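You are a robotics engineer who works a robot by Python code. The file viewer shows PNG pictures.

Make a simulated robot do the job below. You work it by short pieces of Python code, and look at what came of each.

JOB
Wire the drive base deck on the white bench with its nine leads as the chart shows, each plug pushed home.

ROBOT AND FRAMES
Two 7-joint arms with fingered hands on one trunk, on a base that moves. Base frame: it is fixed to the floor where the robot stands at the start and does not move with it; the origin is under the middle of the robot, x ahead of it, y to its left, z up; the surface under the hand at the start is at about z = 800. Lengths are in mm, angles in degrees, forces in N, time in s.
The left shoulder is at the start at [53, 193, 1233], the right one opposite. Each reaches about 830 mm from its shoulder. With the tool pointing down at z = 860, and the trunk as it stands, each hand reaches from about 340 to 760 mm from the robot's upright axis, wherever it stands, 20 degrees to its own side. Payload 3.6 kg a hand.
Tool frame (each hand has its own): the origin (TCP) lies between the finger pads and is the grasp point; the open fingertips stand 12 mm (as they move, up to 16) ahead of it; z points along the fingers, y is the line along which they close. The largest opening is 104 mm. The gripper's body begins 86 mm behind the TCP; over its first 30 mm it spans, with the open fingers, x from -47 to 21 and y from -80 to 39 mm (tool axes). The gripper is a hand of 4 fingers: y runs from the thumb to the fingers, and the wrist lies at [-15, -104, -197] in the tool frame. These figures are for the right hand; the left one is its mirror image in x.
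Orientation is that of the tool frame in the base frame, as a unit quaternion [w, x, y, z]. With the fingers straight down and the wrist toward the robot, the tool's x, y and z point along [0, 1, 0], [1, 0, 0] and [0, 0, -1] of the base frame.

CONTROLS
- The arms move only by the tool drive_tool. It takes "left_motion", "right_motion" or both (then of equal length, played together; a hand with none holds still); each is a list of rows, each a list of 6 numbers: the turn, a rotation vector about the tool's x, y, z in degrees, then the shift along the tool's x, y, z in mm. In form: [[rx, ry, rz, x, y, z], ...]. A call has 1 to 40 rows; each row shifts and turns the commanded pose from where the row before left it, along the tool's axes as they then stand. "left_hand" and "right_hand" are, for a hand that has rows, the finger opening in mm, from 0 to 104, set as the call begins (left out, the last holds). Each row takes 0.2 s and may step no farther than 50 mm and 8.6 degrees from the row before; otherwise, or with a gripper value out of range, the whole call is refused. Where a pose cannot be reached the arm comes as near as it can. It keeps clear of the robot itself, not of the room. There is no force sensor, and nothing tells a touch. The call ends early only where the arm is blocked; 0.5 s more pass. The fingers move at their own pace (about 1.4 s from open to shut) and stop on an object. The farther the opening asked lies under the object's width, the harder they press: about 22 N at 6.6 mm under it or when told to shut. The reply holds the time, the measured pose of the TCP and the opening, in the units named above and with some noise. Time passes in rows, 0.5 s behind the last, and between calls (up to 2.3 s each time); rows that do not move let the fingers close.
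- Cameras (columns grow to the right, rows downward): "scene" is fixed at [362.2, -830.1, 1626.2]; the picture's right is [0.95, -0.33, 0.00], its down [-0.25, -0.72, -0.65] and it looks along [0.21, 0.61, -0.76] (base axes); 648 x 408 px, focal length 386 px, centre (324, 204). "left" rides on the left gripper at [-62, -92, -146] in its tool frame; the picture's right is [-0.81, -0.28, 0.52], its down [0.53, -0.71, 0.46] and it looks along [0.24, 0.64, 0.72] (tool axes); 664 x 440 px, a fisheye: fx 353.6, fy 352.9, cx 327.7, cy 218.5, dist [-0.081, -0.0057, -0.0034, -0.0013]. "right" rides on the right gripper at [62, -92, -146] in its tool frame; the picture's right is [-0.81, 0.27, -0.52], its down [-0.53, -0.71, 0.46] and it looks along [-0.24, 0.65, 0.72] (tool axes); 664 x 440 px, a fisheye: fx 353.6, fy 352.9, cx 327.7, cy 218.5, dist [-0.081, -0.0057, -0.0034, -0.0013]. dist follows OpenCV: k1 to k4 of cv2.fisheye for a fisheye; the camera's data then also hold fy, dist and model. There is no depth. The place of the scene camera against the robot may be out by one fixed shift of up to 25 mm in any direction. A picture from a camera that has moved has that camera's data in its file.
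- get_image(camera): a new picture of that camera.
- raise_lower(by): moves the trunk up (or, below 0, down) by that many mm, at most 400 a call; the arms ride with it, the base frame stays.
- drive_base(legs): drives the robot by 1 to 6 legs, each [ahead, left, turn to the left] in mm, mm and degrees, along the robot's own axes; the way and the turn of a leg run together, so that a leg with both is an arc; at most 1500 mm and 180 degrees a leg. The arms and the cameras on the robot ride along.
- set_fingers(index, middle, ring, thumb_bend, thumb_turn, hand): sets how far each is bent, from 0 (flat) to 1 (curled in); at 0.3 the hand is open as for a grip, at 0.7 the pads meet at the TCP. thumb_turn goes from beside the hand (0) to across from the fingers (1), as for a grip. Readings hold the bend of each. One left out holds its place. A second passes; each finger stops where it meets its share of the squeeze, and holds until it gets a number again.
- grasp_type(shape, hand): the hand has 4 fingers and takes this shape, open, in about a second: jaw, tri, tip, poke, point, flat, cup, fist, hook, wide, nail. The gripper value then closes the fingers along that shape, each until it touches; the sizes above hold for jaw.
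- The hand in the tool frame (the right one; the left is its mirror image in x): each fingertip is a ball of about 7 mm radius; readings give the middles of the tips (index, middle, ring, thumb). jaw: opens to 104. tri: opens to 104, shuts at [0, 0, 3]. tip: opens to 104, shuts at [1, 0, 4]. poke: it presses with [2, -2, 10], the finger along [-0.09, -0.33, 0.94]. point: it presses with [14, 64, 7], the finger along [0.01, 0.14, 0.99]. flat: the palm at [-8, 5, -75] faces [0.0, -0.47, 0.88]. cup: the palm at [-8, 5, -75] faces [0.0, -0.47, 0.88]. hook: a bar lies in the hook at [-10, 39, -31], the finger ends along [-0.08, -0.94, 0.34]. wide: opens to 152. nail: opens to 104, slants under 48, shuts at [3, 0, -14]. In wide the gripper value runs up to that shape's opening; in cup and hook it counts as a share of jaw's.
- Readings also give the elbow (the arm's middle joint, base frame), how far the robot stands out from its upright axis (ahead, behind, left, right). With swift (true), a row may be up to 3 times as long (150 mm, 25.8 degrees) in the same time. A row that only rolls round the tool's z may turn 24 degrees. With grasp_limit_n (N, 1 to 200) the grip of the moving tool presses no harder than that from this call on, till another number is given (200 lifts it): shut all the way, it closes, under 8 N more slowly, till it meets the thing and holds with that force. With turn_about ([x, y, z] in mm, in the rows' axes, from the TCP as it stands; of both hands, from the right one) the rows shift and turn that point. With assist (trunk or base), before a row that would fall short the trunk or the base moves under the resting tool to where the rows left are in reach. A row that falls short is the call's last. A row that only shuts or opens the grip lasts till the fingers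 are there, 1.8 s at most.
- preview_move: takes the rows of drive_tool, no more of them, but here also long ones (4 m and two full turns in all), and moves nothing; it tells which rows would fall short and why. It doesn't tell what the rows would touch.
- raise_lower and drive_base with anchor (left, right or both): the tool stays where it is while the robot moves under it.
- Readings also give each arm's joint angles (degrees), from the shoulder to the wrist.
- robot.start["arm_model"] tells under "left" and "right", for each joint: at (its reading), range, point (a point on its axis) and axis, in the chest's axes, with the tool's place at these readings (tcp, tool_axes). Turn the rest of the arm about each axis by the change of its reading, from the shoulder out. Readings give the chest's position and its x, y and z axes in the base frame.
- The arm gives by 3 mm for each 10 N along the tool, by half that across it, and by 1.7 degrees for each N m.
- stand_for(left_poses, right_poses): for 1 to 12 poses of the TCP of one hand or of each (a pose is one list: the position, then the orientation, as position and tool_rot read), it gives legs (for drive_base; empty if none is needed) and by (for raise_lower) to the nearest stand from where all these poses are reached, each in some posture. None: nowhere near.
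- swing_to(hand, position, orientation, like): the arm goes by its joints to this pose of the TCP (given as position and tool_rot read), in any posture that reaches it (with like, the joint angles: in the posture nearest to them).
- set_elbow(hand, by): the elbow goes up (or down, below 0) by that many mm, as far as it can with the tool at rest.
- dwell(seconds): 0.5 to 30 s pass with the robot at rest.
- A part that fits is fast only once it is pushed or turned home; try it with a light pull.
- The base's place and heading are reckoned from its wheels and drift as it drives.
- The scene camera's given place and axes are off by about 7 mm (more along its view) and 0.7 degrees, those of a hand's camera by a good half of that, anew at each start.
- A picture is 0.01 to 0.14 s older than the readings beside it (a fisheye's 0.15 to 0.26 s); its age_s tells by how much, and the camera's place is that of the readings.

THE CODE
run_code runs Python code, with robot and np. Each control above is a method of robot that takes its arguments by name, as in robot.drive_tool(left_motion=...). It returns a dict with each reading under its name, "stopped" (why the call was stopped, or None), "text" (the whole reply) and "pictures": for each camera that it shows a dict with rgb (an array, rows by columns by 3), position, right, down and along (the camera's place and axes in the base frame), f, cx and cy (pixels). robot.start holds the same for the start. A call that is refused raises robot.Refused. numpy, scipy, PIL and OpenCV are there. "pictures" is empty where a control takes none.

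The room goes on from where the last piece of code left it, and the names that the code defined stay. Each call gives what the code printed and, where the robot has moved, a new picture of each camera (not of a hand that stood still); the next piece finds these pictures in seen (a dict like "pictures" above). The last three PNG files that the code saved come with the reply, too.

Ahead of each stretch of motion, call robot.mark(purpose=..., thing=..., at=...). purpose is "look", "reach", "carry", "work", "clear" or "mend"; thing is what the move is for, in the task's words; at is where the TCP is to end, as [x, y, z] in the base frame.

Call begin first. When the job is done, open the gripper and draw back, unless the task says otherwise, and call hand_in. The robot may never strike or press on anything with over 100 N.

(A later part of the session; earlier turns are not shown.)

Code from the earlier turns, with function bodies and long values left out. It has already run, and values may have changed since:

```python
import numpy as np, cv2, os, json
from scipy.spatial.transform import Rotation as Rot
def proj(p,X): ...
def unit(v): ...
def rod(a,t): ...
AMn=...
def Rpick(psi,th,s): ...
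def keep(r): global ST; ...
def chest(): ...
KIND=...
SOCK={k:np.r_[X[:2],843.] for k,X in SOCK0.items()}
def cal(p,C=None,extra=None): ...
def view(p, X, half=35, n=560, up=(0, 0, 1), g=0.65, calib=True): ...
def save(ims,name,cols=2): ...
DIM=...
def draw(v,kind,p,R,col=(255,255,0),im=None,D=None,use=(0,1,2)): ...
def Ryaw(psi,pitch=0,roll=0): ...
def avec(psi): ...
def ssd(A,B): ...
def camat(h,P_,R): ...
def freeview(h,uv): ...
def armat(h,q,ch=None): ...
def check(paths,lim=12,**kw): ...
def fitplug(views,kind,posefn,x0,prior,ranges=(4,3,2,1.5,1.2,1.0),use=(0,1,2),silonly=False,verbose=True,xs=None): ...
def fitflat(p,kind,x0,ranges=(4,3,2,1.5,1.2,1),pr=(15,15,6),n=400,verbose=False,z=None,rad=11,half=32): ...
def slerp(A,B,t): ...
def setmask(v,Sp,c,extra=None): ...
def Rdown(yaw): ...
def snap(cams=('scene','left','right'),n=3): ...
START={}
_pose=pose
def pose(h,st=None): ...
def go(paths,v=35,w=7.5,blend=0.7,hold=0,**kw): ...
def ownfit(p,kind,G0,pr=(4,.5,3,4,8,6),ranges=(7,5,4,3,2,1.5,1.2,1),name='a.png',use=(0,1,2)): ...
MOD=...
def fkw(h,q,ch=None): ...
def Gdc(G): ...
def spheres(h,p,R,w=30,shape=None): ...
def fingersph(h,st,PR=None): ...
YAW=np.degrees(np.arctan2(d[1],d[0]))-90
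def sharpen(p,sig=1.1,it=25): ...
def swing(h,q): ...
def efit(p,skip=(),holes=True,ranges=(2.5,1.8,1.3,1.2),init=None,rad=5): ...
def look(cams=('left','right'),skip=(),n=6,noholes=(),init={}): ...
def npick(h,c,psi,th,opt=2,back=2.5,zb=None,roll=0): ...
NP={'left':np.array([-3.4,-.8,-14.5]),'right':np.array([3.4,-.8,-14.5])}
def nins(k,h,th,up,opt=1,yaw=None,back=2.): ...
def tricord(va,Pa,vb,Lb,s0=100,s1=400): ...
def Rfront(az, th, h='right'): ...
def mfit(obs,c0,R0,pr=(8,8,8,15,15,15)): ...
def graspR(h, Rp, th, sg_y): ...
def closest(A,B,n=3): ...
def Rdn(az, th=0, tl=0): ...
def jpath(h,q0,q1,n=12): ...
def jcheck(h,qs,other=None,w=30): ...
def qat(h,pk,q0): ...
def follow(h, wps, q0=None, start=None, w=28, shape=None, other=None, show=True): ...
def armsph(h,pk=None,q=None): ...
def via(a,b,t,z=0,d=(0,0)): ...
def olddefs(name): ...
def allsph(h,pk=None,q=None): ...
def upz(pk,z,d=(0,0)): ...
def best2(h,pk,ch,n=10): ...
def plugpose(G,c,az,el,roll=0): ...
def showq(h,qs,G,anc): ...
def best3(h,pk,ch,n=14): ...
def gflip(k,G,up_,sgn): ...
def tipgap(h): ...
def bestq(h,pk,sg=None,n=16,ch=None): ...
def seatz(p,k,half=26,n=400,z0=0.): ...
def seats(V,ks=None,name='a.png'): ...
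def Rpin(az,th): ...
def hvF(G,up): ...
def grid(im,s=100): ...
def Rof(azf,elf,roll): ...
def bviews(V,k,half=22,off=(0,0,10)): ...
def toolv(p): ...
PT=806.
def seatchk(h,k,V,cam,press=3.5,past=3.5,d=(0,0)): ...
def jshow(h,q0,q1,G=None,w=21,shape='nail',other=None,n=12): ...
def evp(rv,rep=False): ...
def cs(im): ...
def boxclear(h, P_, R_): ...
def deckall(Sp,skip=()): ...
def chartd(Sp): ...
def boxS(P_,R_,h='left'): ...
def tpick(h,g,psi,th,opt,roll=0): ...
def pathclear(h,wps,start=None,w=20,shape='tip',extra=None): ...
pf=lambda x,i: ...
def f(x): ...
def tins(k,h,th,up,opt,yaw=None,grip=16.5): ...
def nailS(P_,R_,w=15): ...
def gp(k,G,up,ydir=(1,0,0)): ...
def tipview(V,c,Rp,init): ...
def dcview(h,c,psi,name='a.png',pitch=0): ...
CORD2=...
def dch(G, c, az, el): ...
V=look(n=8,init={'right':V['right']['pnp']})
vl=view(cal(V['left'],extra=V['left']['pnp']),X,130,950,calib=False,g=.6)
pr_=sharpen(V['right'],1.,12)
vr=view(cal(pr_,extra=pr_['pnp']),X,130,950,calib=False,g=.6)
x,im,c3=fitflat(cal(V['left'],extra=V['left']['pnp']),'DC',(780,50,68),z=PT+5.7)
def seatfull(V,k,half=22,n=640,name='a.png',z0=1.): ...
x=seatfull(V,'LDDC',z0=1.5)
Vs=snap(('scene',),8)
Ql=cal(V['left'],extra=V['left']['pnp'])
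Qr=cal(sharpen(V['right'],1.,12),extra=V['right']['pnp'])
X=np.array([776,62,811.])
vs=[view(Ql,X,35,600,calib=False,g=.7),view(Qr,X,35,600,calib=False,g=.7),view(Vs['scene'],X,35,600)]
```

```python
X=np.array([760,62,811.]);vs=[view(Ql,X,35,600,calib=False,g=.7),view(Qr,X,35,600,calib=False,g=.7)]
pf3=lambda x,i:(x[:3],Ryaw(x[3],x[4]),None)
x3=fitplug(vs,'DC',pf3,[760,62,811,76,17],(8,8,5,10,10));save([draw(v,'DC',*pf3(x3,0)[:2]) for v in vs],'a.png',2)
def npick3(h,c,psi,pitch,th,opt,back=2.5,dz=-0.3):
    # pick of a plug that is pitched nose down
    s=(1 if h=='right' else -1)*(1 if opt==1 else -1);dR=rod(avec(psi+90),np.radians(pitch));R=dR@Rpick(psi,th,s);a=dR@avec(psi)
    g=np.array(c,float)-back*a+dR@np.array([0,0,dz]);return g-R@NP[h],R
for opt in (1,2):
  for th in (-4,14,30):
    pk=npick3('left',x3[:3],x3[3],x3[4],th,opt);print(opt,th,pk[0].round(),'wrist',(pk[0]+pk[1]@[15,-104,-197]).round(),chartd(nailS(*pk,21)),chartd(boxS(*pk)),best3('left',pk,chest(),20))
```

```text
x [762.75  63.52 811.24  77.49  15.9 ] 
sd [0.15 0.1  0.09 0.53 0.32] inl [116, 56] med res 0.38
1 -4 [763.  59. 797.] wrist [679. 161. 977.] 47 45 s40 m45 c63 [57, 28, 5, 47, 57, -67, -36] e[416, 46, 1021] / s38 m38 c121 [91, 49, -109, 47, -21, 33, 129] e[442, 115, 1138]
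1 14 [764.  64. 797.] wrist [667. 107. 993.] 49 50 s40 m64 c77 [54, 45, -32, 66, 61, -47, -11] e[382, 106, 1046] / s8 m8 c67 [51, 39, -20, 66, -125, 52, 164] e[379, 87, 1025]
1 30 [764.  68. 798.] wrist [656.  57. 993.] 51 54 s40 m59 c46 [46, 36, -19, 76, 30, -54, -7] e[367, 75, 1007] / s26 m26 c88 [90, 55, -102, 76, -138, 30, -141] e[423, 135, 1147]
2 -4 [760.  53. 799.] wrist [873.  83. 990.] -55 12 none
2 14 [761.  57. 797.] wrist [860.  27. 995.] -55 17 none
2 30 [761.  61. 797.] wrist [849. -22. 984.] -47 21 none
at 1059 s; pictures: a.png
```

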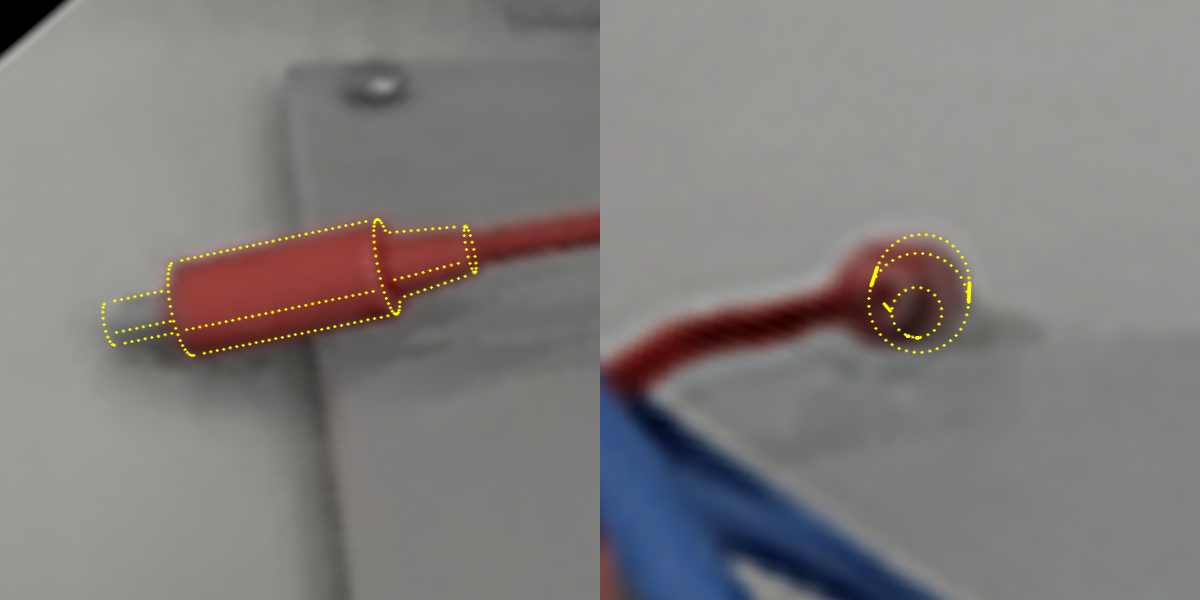

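```python
print(AMn['left']['rng'].T); print(MOD)
for opt,ths,yaws in ((1,(20,26,32,38),(-20,0,20,40,60,80)),(2,(15,20),(-95,-110,-125,-140))):
  for th in ths:
    for yw in yaws:
        pk=nins('A','left',th,0,opt,yw,back=4);Sp=nailS(*pk,10);B=boxS(*pk)
        print(opt,th,yw,'azf %.0f'%np.degrees(np.arctan2(pk[1][1,2],pk[1][0,2])),'low',(Sp[:,2]-Sp[:,3]).min().round(),B[:,2].min().round(),deckall(Sp),deckall(B), best3('left',pk,chest(),6) if th in(26,15) else '')
```

```text
[[ -66.  -23. -147.    2. -164. -115. -172.]
 [ 170.  147.  147.  144.  164.  115.  172.]]
[(-54, 15, -205, 72), (40, 110, -102, 8), (38, 110, -252, -162), (-153, -84, 38, 138), (-154, -74, -141, 9), (-155, -87, -269, -171), (-239, -169, -160, 30)]
1 20 -20 azf -110 low 826.0 833.0 {'mod': (-11, 12), 'LDLAN': (11, 12)} {'mod': (0, 99), 'LDDC': (14, 104), 'LDLAN': (15, 82)} 
1 20 0 azf -90 low 826.0 833.0 {'mod': (-3, 6)} {'mod': (0, 102)} 
1 20 20 azf -70 low 826.0 833.0 {'mod': (-2, 7)} {} 
1 20 40 azf -50 low 826.0 833.0 {'mod': (-5, 7), 'B': (14, 2)} {} 
1 20 60 azf -30 low 826.0 833.0 {'mod': (-8, 12), 'B': (4, 2)} {} 
1 20 80 azf -10 low 826.0 833.0 {'mod': (-8, 12), 'B': (-1, 2)} {} 
1 26 -20 azf -110 low 830.0 842.0 {'mod': (-4, 12), 'LDLAN': (12, 12)} {'mod': (3, 99), 'LDDC': (13, 104), 'LDLAN': (15, 82)} s39 m39 c59 [7, 31, 11, 95, 103, -76, -16] e[194, 65, 967] / s40 m49 c55 [57, 74, -86, 95, 2, 40, 114] e[302, 190, 1138]
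1 26 0 azf -90 low 830.0 842.0 {'mod': (-4, 6)} {'mod': (3, 102)} s16 m16 c67 [86, 76, -131, 107, -120, -37, -113] e[316, 195, 1171] / s11 m11 c69 [-10, 45, 3, 107, -60, 37, 161] e[144, 120, 1027]
1 26 20 azf -70 low 830.0 842.0 {'mod': (0, 7)} {} s27 m27 c57 [-16, 62, -16, 117, -111, -13, -136] e[163, 170, 1091] / s27 m27 c63 [49, 79, -96, 117, 93, 40, 34] e[274, 198, 1148]
1 26 40 azf -50 low 830.0 842.0 {'mod': (-4, 7), 'B': (15, 2)} {} s20 m20 c138 [-23, 20, 5, 124, 29, -9, 62] e[49, 10, 1004] / s20 m20 c55 [10, 70, -58, 124, 113, 52, 10] e[225, 184, 1100]
1 26 60 azf -30 low 830.0 842.0 {'mod': (-7, 7), 'B': (4, 2)} {} s14 m14 c139 [-20, 30, -17, 127, -62, -40, 158] e[75, 50, 1008]
1 26 80 azf -10 low 830.0 842.0 {'mod': (-7, 7), 'B': (-1, 2)} {} s16 m16 c124 [-16, 15, -21, 125, -71, -56, 156] e[71, -32, 972]
1 32 -20 azf -110 low 833.0 851.0 {'mod': (0, 7), 'LDLAN': (14, 12)} {'mod': (12, 99), 'LDDC': (14, 104), 'LDLAN': (15, 102)} 
1 32 0 azf -90 low 833.0 851.0 {'mod': (-4, 6)} {'mod': (12, 102)} 
1 32 20 azf -70 low 833.0 851.0 {'mod': (3, 7)} {} 
1 32 40 azf -50 low 833.0 851.0 {'mod': (-1, 7), 'B': (15, 2)} {} 
1 32 60 azf -30 low 833.0 851.0 {'mod': (-3, 7), 'B': (5, 2)} {} 
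1 32 80 azf -10 low 833.0 851.0 {'mod': (-3, 6), 'B': (-1, 2)} {} 
1 38 -20 azf -110 low 837.0 860.0 {'mod': (4, 7), 'LDLAN': (17, 12)} {'LDLAN': (15, 102)} 
1 38 0 azf -90 low 837.0 860.0 {'mod': (-1, 6)} {} 
1 38 20 azf -70 low 837.0 860.0 {'mod': (5, 2)} {} 
1 38 40 azf -50 low 837.0 860.0 {'mod': (3, 7), 'B': (15, 2)} {} 
1 38 60 azf -30 low 837.0 860.0 {'mod': (1, 7), 'B': (5, 2)} {} 
1 38 80 azf -10 low 837.0 860.0 {'mod': (-1, 6), 'B': (-1, 2)} {} 
2 15 -95 azf -5 low 810.0 857.0 {'mod': (9, 4), 'B': (2, 4)} {} s25 m25 c56 [6, 75, -49, 119, -120, -31, 79] e[228, 194, 1127] / s25 m25 c56 [3, 74, -44, 119, 58, 30, -100] e[221, 193, 1124]
2 15 -110 azf -20 low 810.0 857.0 {'mod': (9, 4), 'B': (5, 4)} {} s32 m32 c55 [0, 73, -33, 112, 12, 32, -56] e[220, 193, 1122]
2 15 -125 azf -35 low 810.0 857.0 {'mod': (9, 4), 'B': (11, 4)} {} s3 m3 c55 [5, 69, -28, 104, 161, -47, 151] e[223, 184, 1101] / s40 m40 c80 [-4, 37, 9, 104, -62, 70, 2] e[153, 89, 995]
2 15 -140 azf -50 low 810.0 857.0 {'mod': (9, 4)} {} s3 m3 c51 [34, 71, -56, 95, 161, -60, 151] e[278, 186, 1112] / s40 m50 c51 [40, 72, -65, 94, -16, 60, -32] e[286, 187, 1120]
2 20 -95 azf -5 low 823.0 864.0 {'mod': (9, 2), 'B': (2, 4)} {} 
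2 20 -110 azf -20 low 823.0 864.0 {'mod': (9, 2), 'B': (5, 4)} {} 
2 20 -125 azf -35 low 823.0 864.0 {'mod': (9, 2), 'B': (11, 4)} {} 
2 20 -140 azf -50 low 823.0 864.0 {'mod': (10, 4)} {}
at 1059 s; pictures: none, as the robot has not moved
```

```python
for c in ((600,135),(560,120),(640,130)):
  for psi in (105,120,135,150):
    pk=npick('left',(*c,806),psi,14,2,zb=806);print(c,psi,'wrist',(pk[0]+pk[1]@[15,-104,-197]).round(),best3('left',pk,chest(),14))
c3=np.array([761.8,63.3,811.2])
for th,qq in ((5,[91,49,-109,47,-21,33,129]),(5,[57,28,5,47,57,-67,-36]),(14,[90,55,-102,76,-138,30,-141])):
    pk=npick3('left',c3,77,15,th,1);G=(pk[1].T@(c3-pk[0]),pk[1].T@Ryaw(77,15));q=qat('left',pk,qq)
    wps=[plugpose(G,(755,80,830),90,-10),plugpose(G,(700,125,840),125,-8),plugpose(G,(630,145,830),155,-8),plugpose(G,(585,140,808),175,-5)]
    follow('left',wps,q0=q,start=pk,w=10,shape='nail')
```

```text
(600, 135) 105 wrist [716.  99. 979.] s14 m14 c90 [90, 41, -105, 43, 100, -97, -158] e[469, 80, 1128] / s15 m15 c87 [87, 41, -97, 43, -86, 100, 22] e[464, 81, 1120]
(600, 135) 120 wrist [722. 131. 979.] s14 m14 c93 [86, 37, -95, 30, 100, -101, -154] e[473, 64, 1111] / s17 m17 c85 [95, 12, 130, 30, 48, 93, -2] e[516, -14, 1122]
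(600, 135) 135 wrist [719. 162. 979.] none
(600, 135) 150 wrist [707. 192. 979.] none
(560, 120) 105 wrist [676.  84. 979.] s23 m23 c91 [99, 48, -121, 64, 109, -88, -149] e[455, 112, 1163] / s24 m24 c91 [100, 47, -123, 64, -70, 87, 31] e[456, 111, 1165]
(560, 120) 120 wrist [682. 116. 979.] s11 m11 c44 [80, -4, 85, 56, -88, -104, 160] e[503, -94, 1067] / s25 m25 c103 [94, 49, -114, 56, -66, 90, 37] e[448, 114, 1150]
(560, 120) 135 wrist [679. 147. 979.] s19 m19 c112 [83, 51, -90, 51, 107, -96, -134] e[428, 120, 1121] / s25 m25 c118 [92, 50, -110, 51, -60, 90, 44] e[442, 117, 1142]
(560, 120) 150 wrist [667. 177. 979.] s23 m23 c125 [83, 52, -93, 48, 117, -92, -126] e[423, 126, 1125] / s28 m28 c132 [92, 51, -113, 48, -50, 87, 50] e[436, 123, 1144]
(640, 130) 105 wrist [756.  94. 979.] none
(640, 130) 120 wrist [762. 126. 979.] none
(640, 130) 135 wrist [759. 157. 979.] none
(640, 130) 150 wrist [747. 187. 979.] none
q [  99.   51. -121.   59.  -31.   19.  138.] err 0.0 elbow [ 443.  124. 1166.]
n 16 err 64.2 margin 2 {'chart': 53, 'bench': -4, 'deck': 31} body 258 other 999 q [ 112   60 -139  101   50  -71  148] elbow [ 411.  157. 1208.]
q [ 51.  28.   2.  59.  50. -64. -31.] err 0.2 elbow [ 396.   46. 1005.]
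n 16 err 0.1 margin 22 {'chart': 53, 'bench': -4, 'deck': 31} body 107 other 999 q [ 27  10  17 101 -26 -93  63] elbow [288. -39. 927.]
q [ 100.   53. -119.   69.  -90.   14. -170.] err 4.6 elbow [ 436.  132. 1172.]
n 16 err 2.2 margin 2 {'chart': 51, 'bench': -4, 'deck': 27} body 263 other 999 q [  92   62 -108   95 -130   85  -50] elbow [ 392.  161. 1162.]
at 1059 s; pictures: none, as the robot has not moved
```

```python
qc=np.array(ST['left_joint angles'],float)
oth=np.r_[spheres('right',*pose('right'),15),armat('right',np.array(ST['right_joint angles'],float))]
for th in (20,26):
    pk=npick3('left',c3,77,15,th,1);G=(pk[1].T@(c3-pk[0]),pk[1].T@Ryaw(77,15));q=qat('left',pk,[80,55,-90,76,-138,30,-141])
    print(deckall(nailS(*pk,21)),(nailS(*pk,21)[:,2]-nailS(*pk,21)[:,3]).round())
    wps=[plugpose(G,(755,80,830),88,0),plugpose(G,(700,120,840),115,0),plugpose(G,(620,135,830),145,0),plugpose(G,(560,125,808),160,2)]
    ql=follow('left',wps,q0=q,start=pk,w=10,shape='nail',other=oth)[0]
    hv=upz(pk,60,(-10,5));qh=qat('left',hv,q);jshow('left',qc,qh,other=oth)
    pk2=npick('left',(565,125,806),130,14,2,zb=806);q2=qat('left',upz(pk2,50),[92,50,-110,51,-60,90,44]);q1=qat('left',upz(wps[-1],50),ql);jshow('left',q1,q2,other=oth)
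```

```text
q [  87.   55.  -96.   72. -114.   25. -162.] err 0.0 elbow [ 416.  138. 1141.]
{} [804. 804. 801. 827. 807. 825. 828. 833. 847. 823. 825. 838. 843. 864. 897. 940. 920.]
n 15 err 0.3 margin 13 {'chart': 50, 'bench': -3, 'deck': 13} body 266 other 78 q [  74   62  -87   99 -141   97  -70] elbow [ 372.  160. 1125.]
q [  93.   63.  -95.   82. -114.   32. -161.] err 0.2 elbow [ 395.  162. 1171.]
[596. -43. 953.] low 937  {} body 264 other 119
[621. -24. 939.] low 902  {'deck': 22} body 274 other 128
[638. -29. 920.] low 866  {'deck': 0} body 273 other 110
[652. -44. 892.] low 846  {'bench': 44, 'deck': -35} body 273 other 97
[669. -45. 860.] low 830  {'bench': 28, 'deck': -1} body 273 other 113
[700. -10. 838.] low 839  {'bench': 37, 'deck': 12} body 273 other 101
[753.  70. 858.] low 861  {} body 272 other 112
q [  99.   54. -111.   59.  -63.   95.   45.] err 0.1 elbow [ 435.  133. 1173.]
q [  78.   66.  -85.  106. -138.  103.  -72.] err 0.0 elbow [ 364.  172. 1146.]
[555. 128. 845.] low 848  {'bench': 47, 'deck': 36} body 273 other 102
[549. 125. 826.] low 830  {'bench': 29, 'deck': 28} body 272 other 112
[546. 125. 815.] low 819  {'bench': 18, 'deck': 29} body 271 other 119
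[546. 126. 811.] low 815  {'bench': 13, 'deck': 40} body 270 other 131
[549. 128. 815.] low 818  {'bench': 16, 'deck': 48} body 268 other 148
[555. 127. 825.] low 828  {'bench': 26, 'deck': 39} body 267 other 169
[566. 123. 841.] low 845  {'bench': 44, 'deck': 31} body 265 other 190
q [  85.   55.  -93.   75. -130.   29. -151.] err 0.1 elbow [ 414.  138. 1136.]
{} [804. 804. 802. 827. 807. 825. 831. 835. 850. 824. 826. 839. 844. 864. 897. 939. 912.]
n 15 err 0.2 margin 8 {'chart': 50, 'bench': -3, 'deck': 6} body 265 other 74 q [  71   59  -82   95 -141  102  -76] elbow [ 380.  149. 1110.]
q [  90.   62.  -92.   86. -127.   36. -153.] err 0.1 elbow [ 394.  161. 1166.]
[596. -43. 953.] low 937  {} body 264 other 119
[617. -28. 938.] low 901  {'deck': 24} body 273 other 128
[631. -36. 917.] low 864  {'deck': -5} body 273 other 108
[642. -50. 887.] low 842  {'bench': 41, 'deck': -35} body 272 other 100
[659. -48. 852.] low 825  {'bench': 24, 'deck': -8} body 273 other 117
[694.  -9. 832.] low 834  {'bench': 33, 'deck': 7} body 273 other 90
[753.  72. 858.] low 862  {} body 271 other 102
q [  99.   54. -111.   59.  -63.   95.   45.] err 0.1 elbow [ 435.  133. 1173.]
q [  75.   63.  -80.  102. -138.  108.  -78.] err 0.0 elbow [ 374.  162. 1132.]
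[553. 128. 846.] low 848  {'bench': 47, 'deck': 36} body 271 other 95
[548. 123. 827.] low 830  {'bench': 28, 'deck': 25} body 270 other 98
[546. 120. 816.] low 818  {'bench': 17, 'deck': 24} body 269 other 109
[547. 121. 812.] low 814  {'bench': 13, 'deck': 34} body 268 other 123
[550. 123. 815.] low 817  {'bench': 16, 'deck': 44} body 267 other 143
[556. 124. 825.] low 827  {'bench': 26, 'deck': 37} body 266 other 166
[566. 123. 841.] low 845  {'bench': 44, 'deck': 31} body 265 other 190
at 1059 s; pictures: none, as the robot has not moved
```

```python
th=22
pk=npick3('left',c3,77,15,th,1);G=(pk[1].T@(c3-pk[0]),pk[1].T@Ryaw(77,15));q=qat('left',pk,[80,55,-90,76,-138,30,-141])
for P1 in ((735,100,950),(700,140,950),(720,140,930)):
  for qq in ([90,62,-92,86,-127,36,-153],[60,70,-60,100,-140,45,-140]):
    hv=(np.array(P1,float),pk[1]);qh=qat('left',hv,qq);jshow('left',qc,qh,other=oth);follow('left',[upz(pk,25),pk],q0=qh,start=hv,w=21,shape='nail')
```

```text
q [  86.   56.  -95.   73. -120.   26. -158.] err 0.3 elbow [ 415.  139. 1140.]
q [ 101.   72.  -90.   92. -109.   43. -167.] err 0.0 elbow [ 357.  186. 1205.]
[596. -43. 953.] low 937  {} body 264 other 119
[622. -40. 961.] low 923  {'deck': 45} body 275 other 110
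[639. -49. 963.] low 908  {'deck': 19} body 275 other 87
[650. -55. 952.] low 907  {'deck': 18} body 276 other 73
[665. -40. 933.] low 905  {} body 277 other 83
[694.  11. 923.] low 925  {} body 277 other 120
[735. 100. 950.] low 954  {} body 276 other 165
n 7 err 0.0 margin 5 {'chart': 49, 'bench': 0, 'deck': 44} body 266 other 999 q [  86   56  -95   73 -120   26 -158] elbow [ 416.  138. 1140.]
q [  83.   71.  -68.   92. -112.   49. -170.] err 0.3 elbow [ 352.  185. 1178.]
[596. -43. 953.] low 937  {} body 264 other 119
[622. -37. 966.] low 926  {'deck': 47} body 275 other 110
[637. -42. 970.] low 914  {'deck': 26} body 275 other 94
[647. -44. 959.] low 915  {'deck': 26} body 275 other 82
[663. -27. 938.] low 912  {} body 276 other 93
[692.  22. 927.] low 930  {} body 276 other 129
[735. 100. 950.] low 954  {} body 276 other 165
n 7 err 0.0 margin 2 {'chart': 49, 'bench': 0, 'deck': 44} body 265 other 999 q [  73   55  -73   73 -123   33 -166] elbow [ 399.  136. 1108.]
q [ 144.   75. -145.   95.  -98.   30. -170.] err 0.7 elbow [ 333.  194. 1262.]
[596. -43. 953.] low 937  {} body 264 other 119
[622. -50. 953.] low 916  {'deck': 46} body 274 other 106
[638. -69. 953.] low 897  {'deck': 18} body 276 other 72
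[647. -80. 943.] low 896  {'deck': 10} body 277 other 59
[658. -57. 926.] low 897  {'deck': 40} body 277 other 78
[678.  17. 919.] low 922  {} body 277 other 131
[700. 140. 950.] low 954  {} body 275 other 211
n 8 err 0.1 margin 2 {'chart': 49, 'bench': 0, 'deck': 44} body 258 other 999 q [ 108   50 -133   73 -124   12 -133] elbow [ 453.  121. 1194.]
q [ 144.   75. -145.   95.  -98.   30. -170.] err 0.7 elbow [ 333.  194. 1262.]
[596. -43. 953.] low 937  {} body 264 other 119
[622. -50. 953.] low 916  {'deck': 46} body 274 other 106
[638. -69. 953.] low 897  {'deck': 18} body 276 other 72
[647. -80. 943.] low 896  {'deck': 10} body 277 other 59
[658. -57. 926.] low 897  {'deck': 40} body 277 other 78
[678.  17. 919.] low 922  {} body 277 other 131
[700. 140. 950.] low 954  {} body 275 other 211
n 8 err 0.1 margin 2 {'chart': 49, 'bench': 0, 'deck': 44} body 258 other 999 q [ 108   50 -133   73 -124   12 -133] elbow [ 453.  121. 1194.]
q [ 138.   69. -145.   89.  -94.   24. -170.] err 1.5 elbow [ 363.  183. 1265.]
[596. -43. 953.] low 937  {} body 264 other 119
[622. -42. 943.] low 907  {'deck': 35} body 274 other 114
[641. -62. 933.] low 879  {'deck': 4} body 275 other 81
[653. -81. 918.] low 869  {'deck': -14} body 276 other 65
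[666. -67. 897.] low 866  {'deck': 24} body 276 other 81
[691.   6. 890.] low 892  {'deck': 44} body 276 other 127
[720. 139. 930.] low 934  {} body 272 other 195
n 7 err 0.6 margin 2 {'chart': 49, 'bench': 0, 'deck': 44} body 258 other 999 q [ 108   50 -133   73 -124   13 -133] elbow [ 453.  121. 1194.]
q [ 138.   69. -145.   89.  -94.   24. -170.] err 1.5 elbow [ 363.  183. 1265.]
[596. -43. 953.] low 937  {} body 264 other 119
[622. -42. 943.] low 907  {'deck': 35} body 274 other 114
[641. -62. 933.] low 879  {'deck': 4} body 275 other 81
[653. -81. 918.] low 869  {'deck': -14} body 276 other 65
[666. -67. 897.] low 866  {'deck': 24} body 276 other 81
[691.   6. 890.] low 892  {'deck': 44} body 276 other 127
[720. 139. 930.] low 934  {} body 272 other 195
n 7 err 0.6 margin 2 {'chart': 49, 'bench': 0, 'deck': 44} body 258 other 999 q [ 108   50 -133   73 -124   13 -133] elbow [ 453.  121. 1194.]
at 1059 s; pictures: none, as the robot has not moved
```

```python
pk=npick3('left',c3,77,15,12,1,back=1.5);G=(pk[1].T@(c3-pk[0]),pk[1].T@Ryaw(77,15));cur=pose('left')
wps=[(np.array([655,25,965.]),slerp(cur[1],pk[1],.45)),(np.array([730,68,925.]),slerp(cur[1],pk[1],.92)),upz(pk,45,(-4,2))]
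qh,E,mg,env=follow('left',wps,w=21,shape='nail',other=oth);print(pathclear('left',wps,w=21,shape='nail',extra=CORD2).round())
print(check({'left':wps}));print('cam',camat('left',*wps[-1])['position'])
q=qat('left',pk,qh)
wl=[plugpose(G,(755,80,830),88,0),plugpose(G,(700,120,840),115,0),plugpose(G,(620,135,830),145,0),plugpose(G,(560,125,808),160,2)]
ql=follow('left',wl,q0=q,start=pk,w=10,shape='nail',other=oth)[0];print(pathclear('left',wl,start=pk,w=10,shape='nail',extra=CORD2).round())
```

```text
n 19 err 8.0 margin 2 {'door': 55, 'chart': 49, 'bench': 44} body 260 other 91 q [-63 128  40  73 -54  11 166] elbow [ 443.  133. 1225.]
[[258 258 257 255 252 250 247 244 242 238 231 224 217 209 202 195 188 181 174 166 159 152 145 138 131 124 118 112 106  99  92  84  78  71  64  58  53  51  51]
 [305 305 304 302 299 296 293 290 286 277 267 258 249 240 231 222 213 203 194 184 175 166 157 148 139 131 123 115 107 100  93  86  80  73  67  61  56  54  54]
 [ 65  65  65  65  65  65  64  64  64  64  65  66  68  69  72  74  76  77  77  77  77  78  79  80  82  84  87  89  92  95  99 100 100  97  95  94  91  90  90]
 [ 41  41  41  40  39  38  38  39  39  40  41  42  44  46  49  52  54  55  55  56  57  58  60  61  62  64  66  68  71  74  76  77  77  74  72  73  68  65  65]]
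left max err 8.0 q end [-63. 128.  40.  73. -54.  11. 166.] elbow [ 443.  133. 1225.] wrist [ 663.  114. 1038.]
  clear {'left': 152, 'door': 55, 'back': 93, 'chart': 50, 'poster': 654, 'bench': 44, 'deck': 64} q6 max 23 worst elbow y 212
rows 19 between arms 92
True
cam [656.98  34.01 990.69]
q [-64. 142.  18.  65.  58.  12.  72.] err 0.1 elbow [ 489.   83. 1219.]
n 15 err 0.3 margin 2 {'chart': 51, 'bench': -4, 'deck': 15} body 244 other 89 q [-64 125  34 104  52 -73 134] elbow [ 428.  145. 1219.]
[[ 49  49  49  51  53  55  57  59  64  71  79  86  93 101 108 117 126 136 146 156 166 176 186 197 200 205 210 215 219 220 220]
 [ 50  50  51  53  57  60  63  67  70  75  80  86  91  97 103 110 118 126 135 145 154 163 173 184 196 209 223 237 247 250 251]
 [ 55  55  55  55  55  56  57  58  58  58  59  59  60  59  57  55  51  47  43  41  40  39  38  37  34  29  24  19  16  15  15]
 [ 27  27  26  25  23  22  21  20  20  21  22  22  23  24  25  26  25  23  22  20  19  17  15  14  10   3  -3  -9 -13 -14 -14]]
at 1059 s; pictures: scene
```

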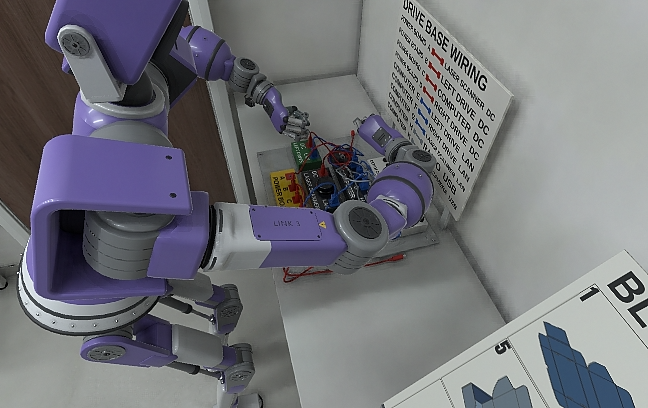

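```python
for P1 in ((745,75,905),(740,80,930)):
  for qq in ([54,45,-32,66,61,-47,-11],[45,35,-10,66,50,-60,-25]):
    hv=(np.array(P1,float),pk[1]);qh=qat('left',hv,qq);jshow('left',qc,qh,other=oth)
    print('cord',[round(ssd(np.r_[spheres('left',*fkw('left',x),21,'nail')],CORD2)) for x in jpath('left',qc,qh,10)])
    q=follow('left',[upz(pk,25),pk],q0=qh,start=hv,w=21,shape='nail')[0]
    wl=[plugpose(G,(755,80,830),88,0),plugpose(G,(700,125,840),115,0),plugpose(G,(620,145,830),145,0),plugpose(G,(560,140,808),158,2)]
    ql=follow('left',wl,q0=q,start=pk,w=10,shape='nail',other=oth)[0]
print(pathclear('left',wl,start=pk,w=10,shape='nail',extra=CORD2).round()[2:])
```

```text
q [ 55.  55. -28.  83.  65. -59.  -3.] err 0.0 elbow [ 361.  147. 1086.]
[596. -43. 953.] low 937  {} body 264 other 119
[665.  43. 966.] low 939  {} body 273 other 111
[702. 121. 961.] low 940  {} body 271 other 162
[719. 168. 938.] low 928  {} body 269 other 200
[729. 172. 910.] low 902  {} body 267 other 214
[738. 136. 894.] low 892  {} body 265 other 177
[745.  75. 905.] low 909  {} body 263 other 147
cord [38, 40, 56, 80, 102, 111, 99, 90, 89, 101, 86]
n 6 err 0.0 margin 56 {'chart': 50, 'bench': -1, 'deck': 55} body 249 other 999 q [ 54  44 -32  65  63 -47 -14] elbow [ 382.  105. 1045.]
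n 15 err 0.1 margin 15 {'chart': 51, 'bench': -4, 'deck': 14} body 231 other 90 q [  25   48  -19  104    9 -100   83] elbow [ 274.  126. 1018.]
q [ 49.  41.  -5.  83.  52. -73. -12.] err 0.0 elbow [ 369.  102. 1032.]
[596. -43. 953.] low 937  {} body 264 other 119
[674.  63. 981.] low 945  {} body 272 other 121
[706. 162. 986.] low 949  {} body 268 other 193
[713. 220. 961.] low 950  {} body 264 other 242
[718. 221. 922.] low 914  {} body 258 other 235
[731. 166. 895.] low 894  {} body 251 other 188
[745.  75. 905.] low 909  {} body 247 other 147
cord [38, 47, 76, 109, 139, 131, 117, 104, 97, 103, 86]
n 6 err 0.0 margin 43 {'chart': 50, 'bench': -1, 'deck': 55} body 227 other 999 q [ 49  33  -9  65  50 -58 -23] elbow [ 382.   65. 1009.]
n 15 err 0.1 margin 16 {'chart': 51, 'bench': -4, 'deck': 14} body 138 other 90 q [ 21  24   5 104 -15 -99  56] elbow [261.  28. 946.]
q [ 56.  58. -27.  86.  67. -62.  -2.] err 0.0 elbow [ 357.  155. 1097.]
[596. -43. 953.] low 937  {} body 264 other 119
[667.  41. 970.] low 942  {} body 273 other 109
[705. 118. 969.] low 947  {} body 272 other 159
[722. 165. 951.] low 941  {} body 270 other 198
[731. 172. 927.] low 920  {} body 269 other 214
[737. 138. 916.] low 914  {} body 267 other 182
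[740.  80. 930.] low 934  {} body 265 other 163
cord [38, 42, 61, 85, 108, 115, 106, 103, 107, 111, 94]
n 6 err 0.1 margin 54 {'chart': 50, 'bench': -1, 'deck': 55} body 249 other 999 q [ 54  44 -32  65  63 -47 -14] elbow [ 382.  105. 1045.]
n 15 err 0.1 margin 15 {'chart': 51, 'bench': -4, 'deck': 14} body 231 other 90 q [  25   48  -19  104    9 -100   83] elbow [ 274.  126. 1018.]
q [ 50.  43.  -4.  86.  54. -76. -11.] err 0.1 elbow [ 368.  110. 1040.]
[596. -43. 953.] low 937  {} body 264 other 119
[675.  61. 984.] low 949  {} body 272 other 119
[709. 159. 994.] low 956  {} body 268 other 191
[716. 218. 973.] low 962  {} body 265 other 241
[720. 220. 939.] low 931  {} body 260 other 232
[730. 167. 917.] low 915  {} body 255 other 191
[740.  80. 930.] low 934  {} body 249 other 163
cord [38, 49, 80, 113, 141, 133, 123, 115, 114, 120, 94]
n 6 err 0.1 margin 40 {'chart': 50, 'bench': -1, 'deck': 55} body 227 other 999 q [ 49  33  -9  65  50 -58 -23] elbow [ 382.   65. 1009.]
n 15 err 0.1 margin 16 {'chart': 51, 'bench': -4, 'deck': 14} body 138 other 90 q [ 21  24   5 104 -15 -99  56] elbow [261.  28. 946.]
[[ 55  55  55  55  55  56  57  58  58  58  59  60  60  61  60  58  56  52  50  48  47  46  46  46  43  36  28  21  16  15  14]
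 [ 27  27  26  25  23  22  21  20  20  21  21  22  23  24  25  26  25  24  22  21  19  18  16  15  12   6  -1  -6  -9 -10 -10]]
at 1059 s; pictures: none, as the robot has not moved
```

```python
robot.mark(purpose='reach',thing='free red DC plug of the laser scanner lead',at=pk[0].round().tolist())
hv=(np.array([748,72,895.]),pk[1]);qh=qat('left',hv,[55,55,-28,83,65,-59,-3]);swing('left',qh)
V=look(n=8,init={'right':V['right']['pnp']})
X=np.array([690,-50,850.])
vl=view(cal(V['left'],extra=V['left']['pnp']),X,110,950,calib=False,g=.6);save([vl['rgb']],'a.png',1)
```

```text
q [ 55.  54. -28.  82.  65. -58.  -4.] err 0.1 elbow [ 363.  143. 1081.]
stopped None q [ 55.  53. -27.  82.  64. -59.  -4.] pos [747.6, 71.9, 895.0] elbow [363.2, 139.7, 1078.0] t 1061.8
left 0 598 med 0.30 [ 0.21 -0.63  0.22 -2.57  2.36 -2.44] sd [0.39 0.27 0.29]
right 0 344 med 0.36 [ 0.15  0.04 -0.11 -3.39  4.72  1.11] sd [0.2  0.31 0.29]
at 1062 s; pictures: scene, left, a.png
```

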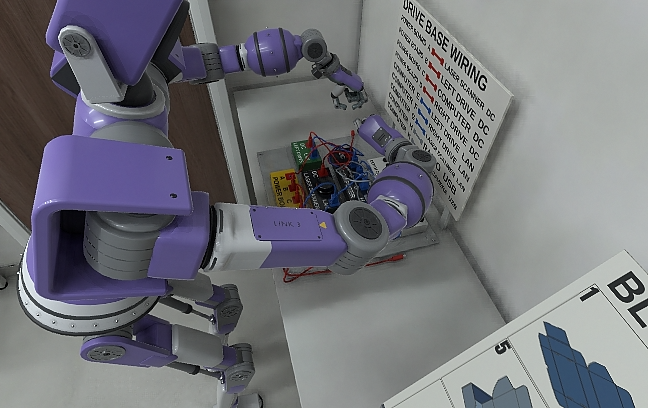

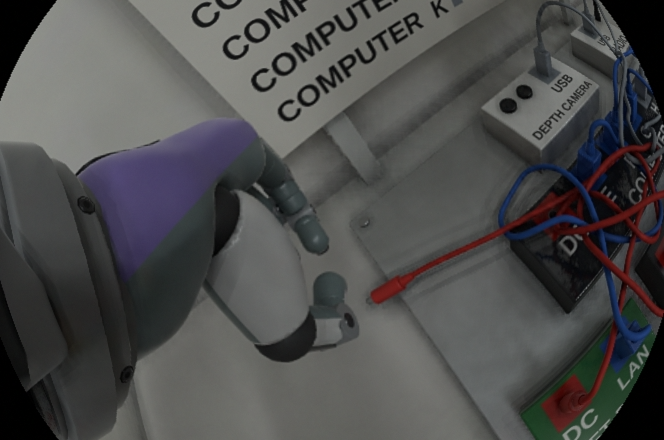

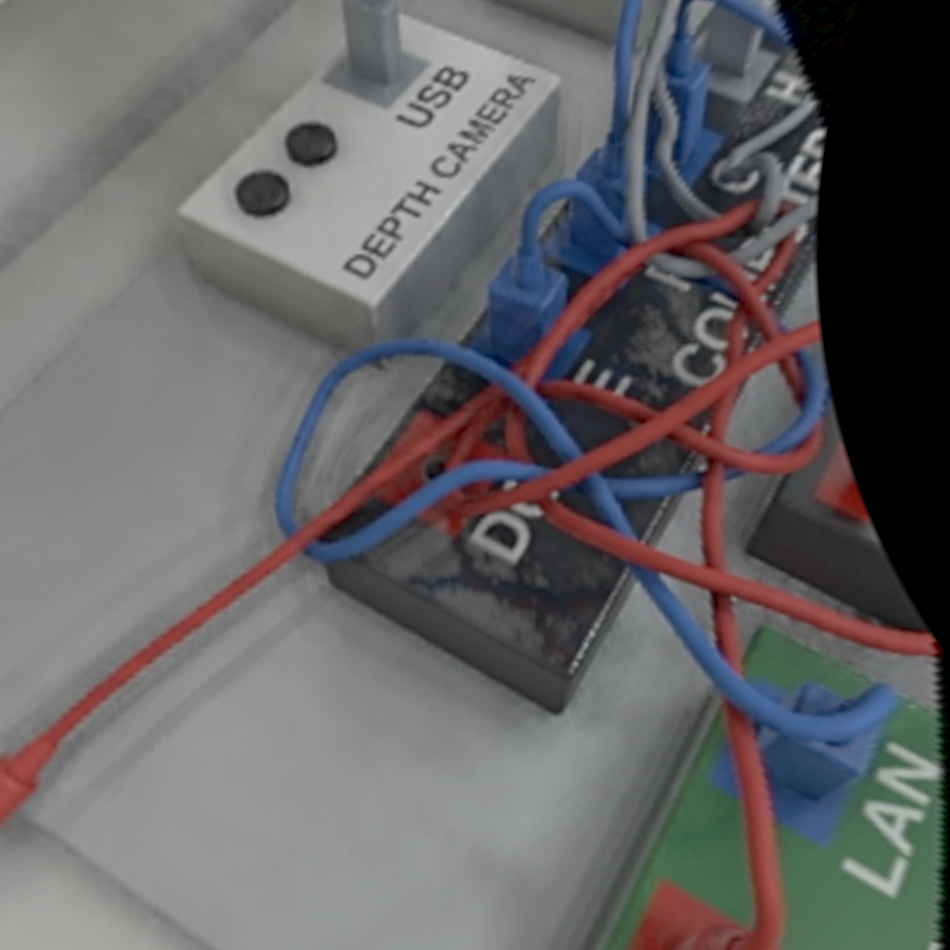

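```python
Ql2=cal(V['left'],extra=V['left']['pnp']);vs=[view(Ql2,c3,35,600,calib=False,g=.7),view(Ql,c3,35,600,calib=False,g=.7)]
x3=fitplug(vs,'DC',pf3,[*c3,77,15],(4,4,3,6,6));save([draw(v,'DC',*pf3(x3,0)[:2]) for v in vs],'b.png',2)
Pv,Rv=toolv(V['left']);print('vis-kin',Pv-_pose('left')[0])
c3=x3[:3];pk=npick3('left',c3,x3[3],x3[4],12,1,back=1.5);off=Pv-_pose('left')[0];START.pop('left',None)
wps=[(pk[0]-off+[0,0,16],pk[1])]
if np.linalg.norm(c3-[762,63,811])<5: go({'left':wps},v=18,left_hand=21,hold=1)
V1_=snap(('left',),8)
```

```text
x [759.95  63.31 812.75  69.11  19.49] 
sd [0.08 0.08 0.09 0.35 0.35] inl [135, 118] med res 0.54
vis-kin [-1.24  3.47 -1.02]
left at [764.8  59.  814. ] err [ 2.88 -0.53 -1.17] 0.41 deg w 20.3 q [ 58.  43. -28.  59.  74. -55. -30.] elbow [395.3, 98.2, 1051.7] t 1063.5
at 1064 s; pictures: scene, left, b.png
```

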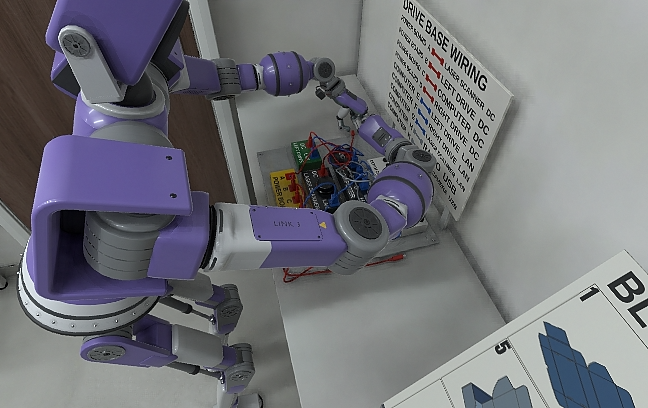

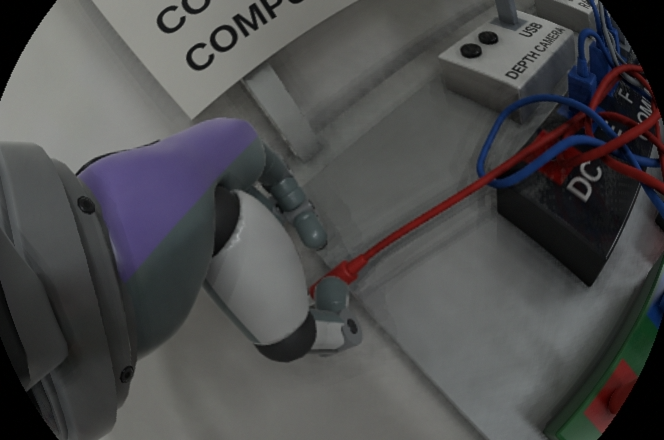

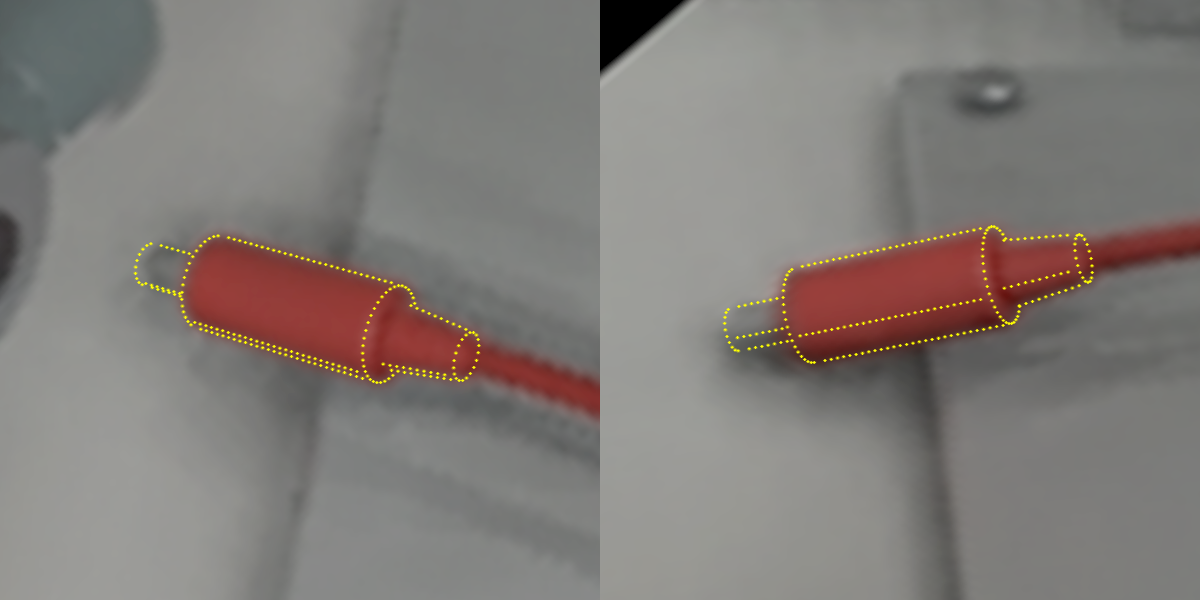

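```python
p=V1_['left'];efit(p,init=V['left']['pnp']);Q=cal(p,extra=p['pnp']);Pv,Rv=toolv(p);F=np.array(ST['left_fingertips']);tips=[Pv+Rv@F[i] for i in (0,3)];print('tips',np.round(tips,1),'vis-kin',Pv-_pose('left')[0])
v=view(Q,c3,35,700,calib=False,g=.7);setmask(v,fingersph('left',p['st'],(Pv,Rv)),c3)
xx=fitplug([v],'DC',pf3,x3,(3,3,.3,3,1));im=draw(v,'DC',*pf3(xx,0)[:2]);save([im],'a.png',1)
a=avec(xx[3]);n_=avec(xx[3]+90);m=(tips[0]+tips[1])/2-xx[:3];print('mid along %.1f across %.1f up %.1f'%(m@a,m@n_,m[2]))
```

```text
left 0 472 med 0.26 [ 0.09 -0.13  0.07 -1.66 -0.43  0.59] sd [0.27 0.18 0.23]
tips [[779.6  52.  829.2]
 [745.2  64.8 831.1]] vis-kin [-1.82  0.73  1.5 ]
x [760.42  62.6  812.77  67.26  19.99] 
sd [0.22 0.14 0.29 0.75 0.8 ] inl [59] med res 0.38
mid along -3.1 across -3.4 up 17.4
at 1064 s; pictures: a.png
```

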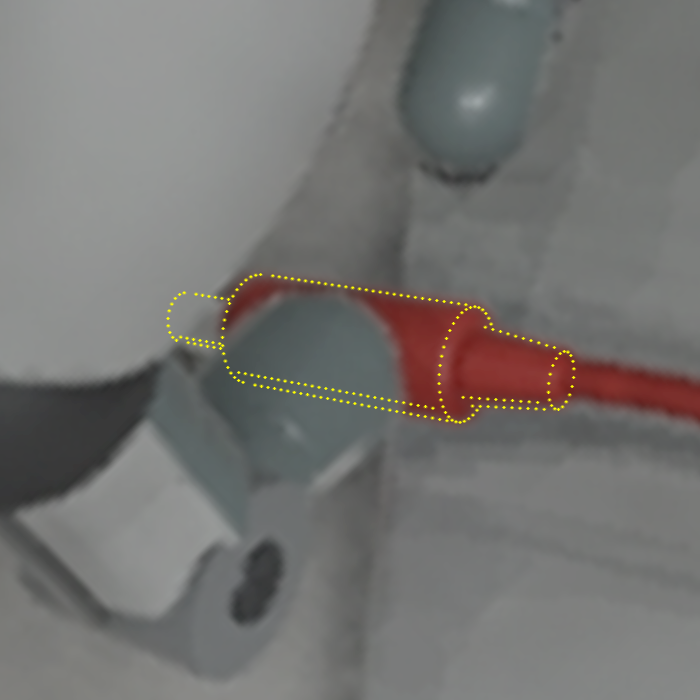

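```python
P_,R_=pose('left');d=3.2*n_+1.6*a
go({'left':[(P_+d+[0,0,-9],R_),(P_+d+[0,0,-17.3],R_)]},v=5,hold=1)
def pinchview(h,x,init=None,name='a.png'):
    p=snap((h,),8)[h];efit(p,init=init);Q=cal(p,extra=p['pnp']);Pv,Rv=toolv(p);F=np.array(ST[h+'_fingertips']);tips=[Pv+Rv@F[i] for i in (0,3)];print('tips',np.round(tips,1),'vis-kin',Pv-_pose(h)[0])
    v=view(Q,x[:3],35,700,calib=False,g=.7);setmask(v,fingersph(h,p['st'],(Pv,Rv)),x[:3])
    xx=fitplug([v],'DC',pf3,x,(3,3,.3,3,1));im=draw(v,'DC',*pf3(xx,0)[:2])
    for t in np.linspace(0,1,15): u=proj(v,tips[0]*t+tips[1]*(1-t));cv2.circle(im,(int(u[0]),int(u[1])),3,(0,255,0),-1)
    save([im],name,1);m=(tips[0]+tips[1])/2-xx[:3];print('mid along %.1f across %.1f up %.1f'%(m@avec(xx[3]),m@avec(xx[3]+90),m[2]));return xx,p
xx,p=pinchview('left',xx,p['pnp'])
```

```text
left at [761.2  62.5 798.5] err [1.61 0.26 0.63] 0.55 deg w 20.6 q [ 57.  42. -27.  56.  75. -53. -33.] elbow [394.2, 94.0, 1047.6] t 1065.1
left 0 400 med 0.27 [ 0.24 -0.12  0.02 -1.28 -1.09  0.09] sd [0.28 0.24 0.24]
tips [[776.3  54.6 812.5]
 [741.9  67.4 814.3]] vis-kin [-1.5  -0.14  0.21]
x [760.57  62.86 812.87  67.83  20.47] 
sd [0.21 0.15 0.28 0.73 0.76] inl [79] med res 0.37
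mid along -2.3 across 0.7 up 0.5
at 1065 s; pictures: scene, left, a.png
```

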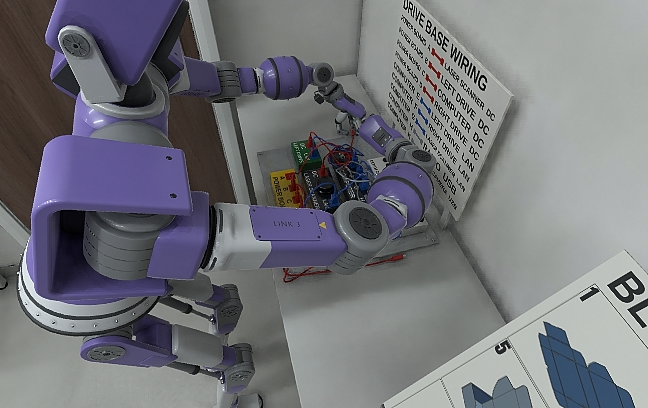

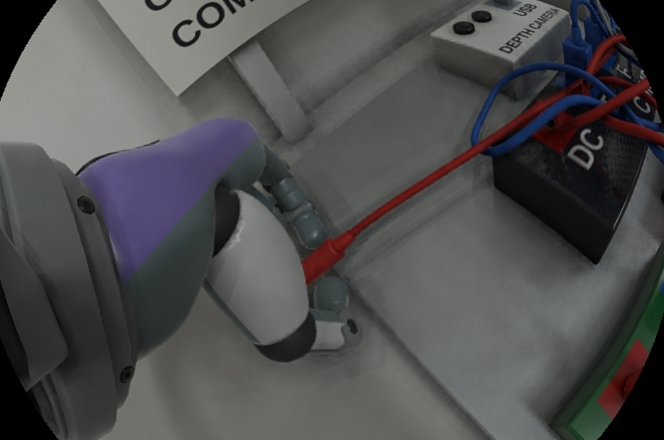

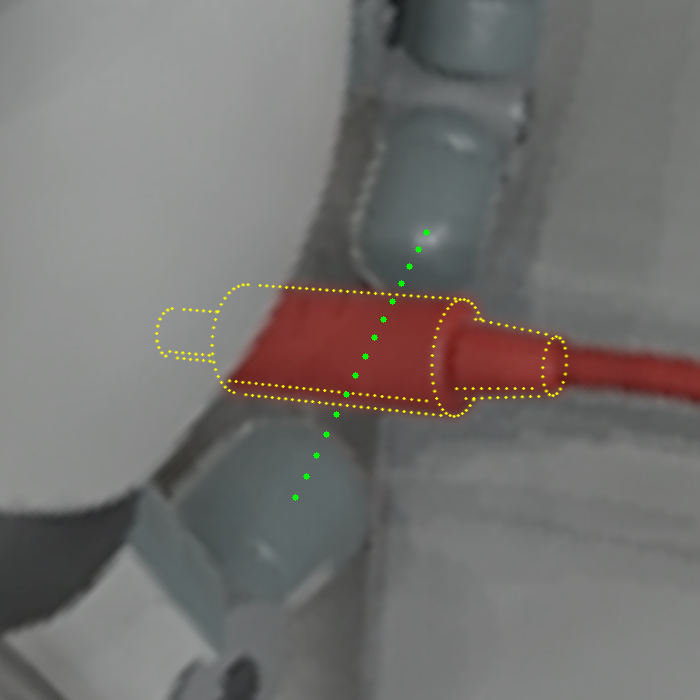

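```python
P_,R_=pose('left');go({'left':[(P_+[0,0,-0.8],R_)]},v=5,hold=4,left_hand=0,grasp_limit_n=200);print(tipgap('left'),ST['left_fingertips'])
if 18<tipgap('left')<25:
    robot.mark(purpose='carry',thing='red DC plug of the laser scanner lead, drawing out its slack',at=[560,140,800])
    P_,R_=pose('left');go({'left':[(P_+[1,3,8],R_),(P_+[3,9,18],R_)]},v=7,hold=1);print(tipgap('left'),ST['left_fingertips'])
```

```text
left at [760.1  61.2 798.7] err [ 0.51 -1.04  1.63] 0.51 deg w 6.5 q [ 57.  42. -27.  56.  75. -53. -33.] elbow [396.5, 96.1, 1045.3] t 1067.2
20.7 [[-4.2, 8.7, -13.7], [8.8, -2.9, -57.8], [25.6, -4.6, -65.2], [-2.7, -11.8, -16.3]]
left at [763.   71.4 814.7] err [ 0.41  0.16 -0.37] 0.47 deg w 6.0 q [ 58.  43. -27.  57.  75. -55. -33.] elbow [396.1, 101.6, 1050.9] t 1068.5
20.7 [[-4.2, 8.7, -13.7], [7.6, -3.2, -58.6], [25.6, -4.6, -65.2], [-2.7, -11.8, -16.3]]
at 1069 s; pictures: scene, left
```

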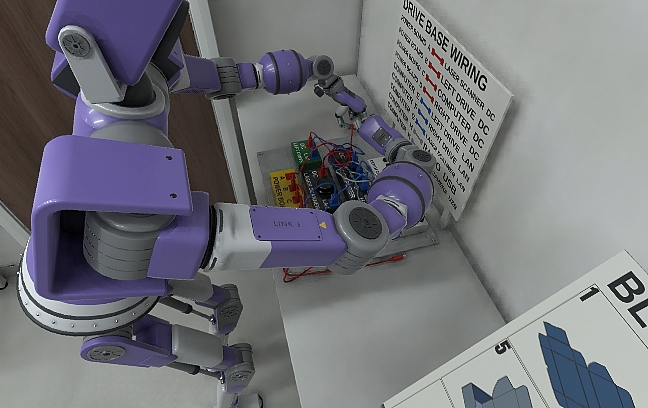

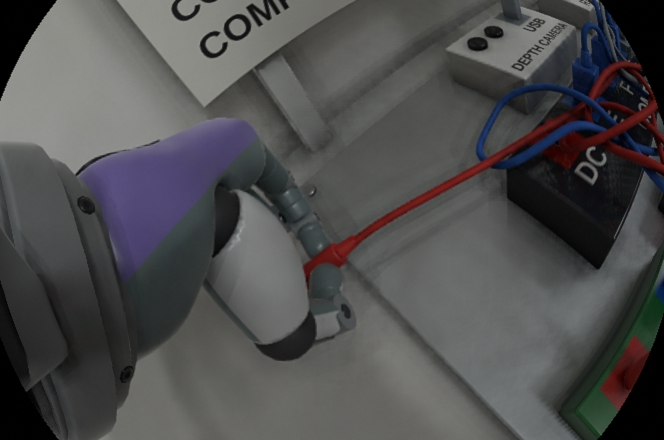

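```python
P0,R0_=pk;G=(np.array([-1.2,-1.,-14.]),R0_.T@Ryaw(69,19.5));G=ownfit(snap(('left',),6)['left'],'DC',G,pr=(3,1,1.5,4,6,1),ranges=(3,2,1.5,1.2,1),name='b.png');G=Gdc(G)
P_,R_=pose('left');cN=P_+R_@G[0];aN=R_@G[1][:,0];print(cN,aN)
def gpl(G,c,az,el,ref):
    # hand pose with the held round plug at c pointing az/el, least turn from ref
    a=np.cos(np.radians(el))*avec(az)-np.sin(np.radians(el))*np.array([0,0,1.]);y=np.cross([0,0,1.],a);y=unit(y);best=None
    for s in (1,-1):
        R=np.c_[a,s*y,np.cross(a,s*y)]@G[1].T
        if best is None or -R[2,2]>-best[2,2]: best=R
    return np.array(c,float)-best@G[0],best
wps=[gpl(G,(762,130,838),80,10,R_)]
follow('left',wps,w=10,shape='nail');go({'left':wps},v=10,hold=1);print(tipgap('left'),ST['left_fingertips'])
def tangle(X=(680,-70,860),half=100):
    global V
    V=look(n=6,init={c:V[c]['pnp'] for c in V});X=np.array(X,float)
    save([view(cal(V['left'],extra=V['left']['pnp']),X,half,950,calib=False,g=.6)['rgb'],view(cal(sharpen(V['right'],1.,12),extra=V['right']['pnp']),X,half,950,calib=False,g=.6)['rgb']],'a.png')
tangle()
```

```text
x [ 0.39  0.61 -0.81 -2.13 -0.2  -0.57] 
sd [0.39 0.57 0.68 0.73 0.89 0.96] inl [64] med res 0.38
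G [ -0.99  -1.61 -13.12] axis [0.98 0.04 0.2 ] y [ 0.04 -1.    0.02]
[761.35  72.5  828.21] [ 0.37  0.87 -0.33]
n 5 err 0.0 margin 55 {'chart': 51, 'bench': 18} body 248 other 999 q [ 56  48 -29  64  60 -49 -13] elbow [ 378.  121. 1063.]
left at [765.  131.8 824.8] err [ 1.3   0.61 -0.1 ] 0.23 deg w 6.4 q [ 56.  48. -28.  64.  60. -50. -14.] elbow [380.7, 121.2, 1063.7] t 1070.6
20.7 [[-4.2, 8.7, -13.7], [7.6, -3.2, -58.6], [25.6, -4.6, -65.2], [-2.7, -11.8, -16.3]]
left 0 120 med 0.26 [-0.18 -0.24 -0.03 -1.2   0.36 -0.51] sd [0.83 0.98 1.01]
right 0 346 med 0.28 [ 0.14  0.12 -0.03 -3.37  4.34  1.17] sd [0.2  0.31 0.28]
at 1071 s; pictures: scene, left, b.png, a.png
```

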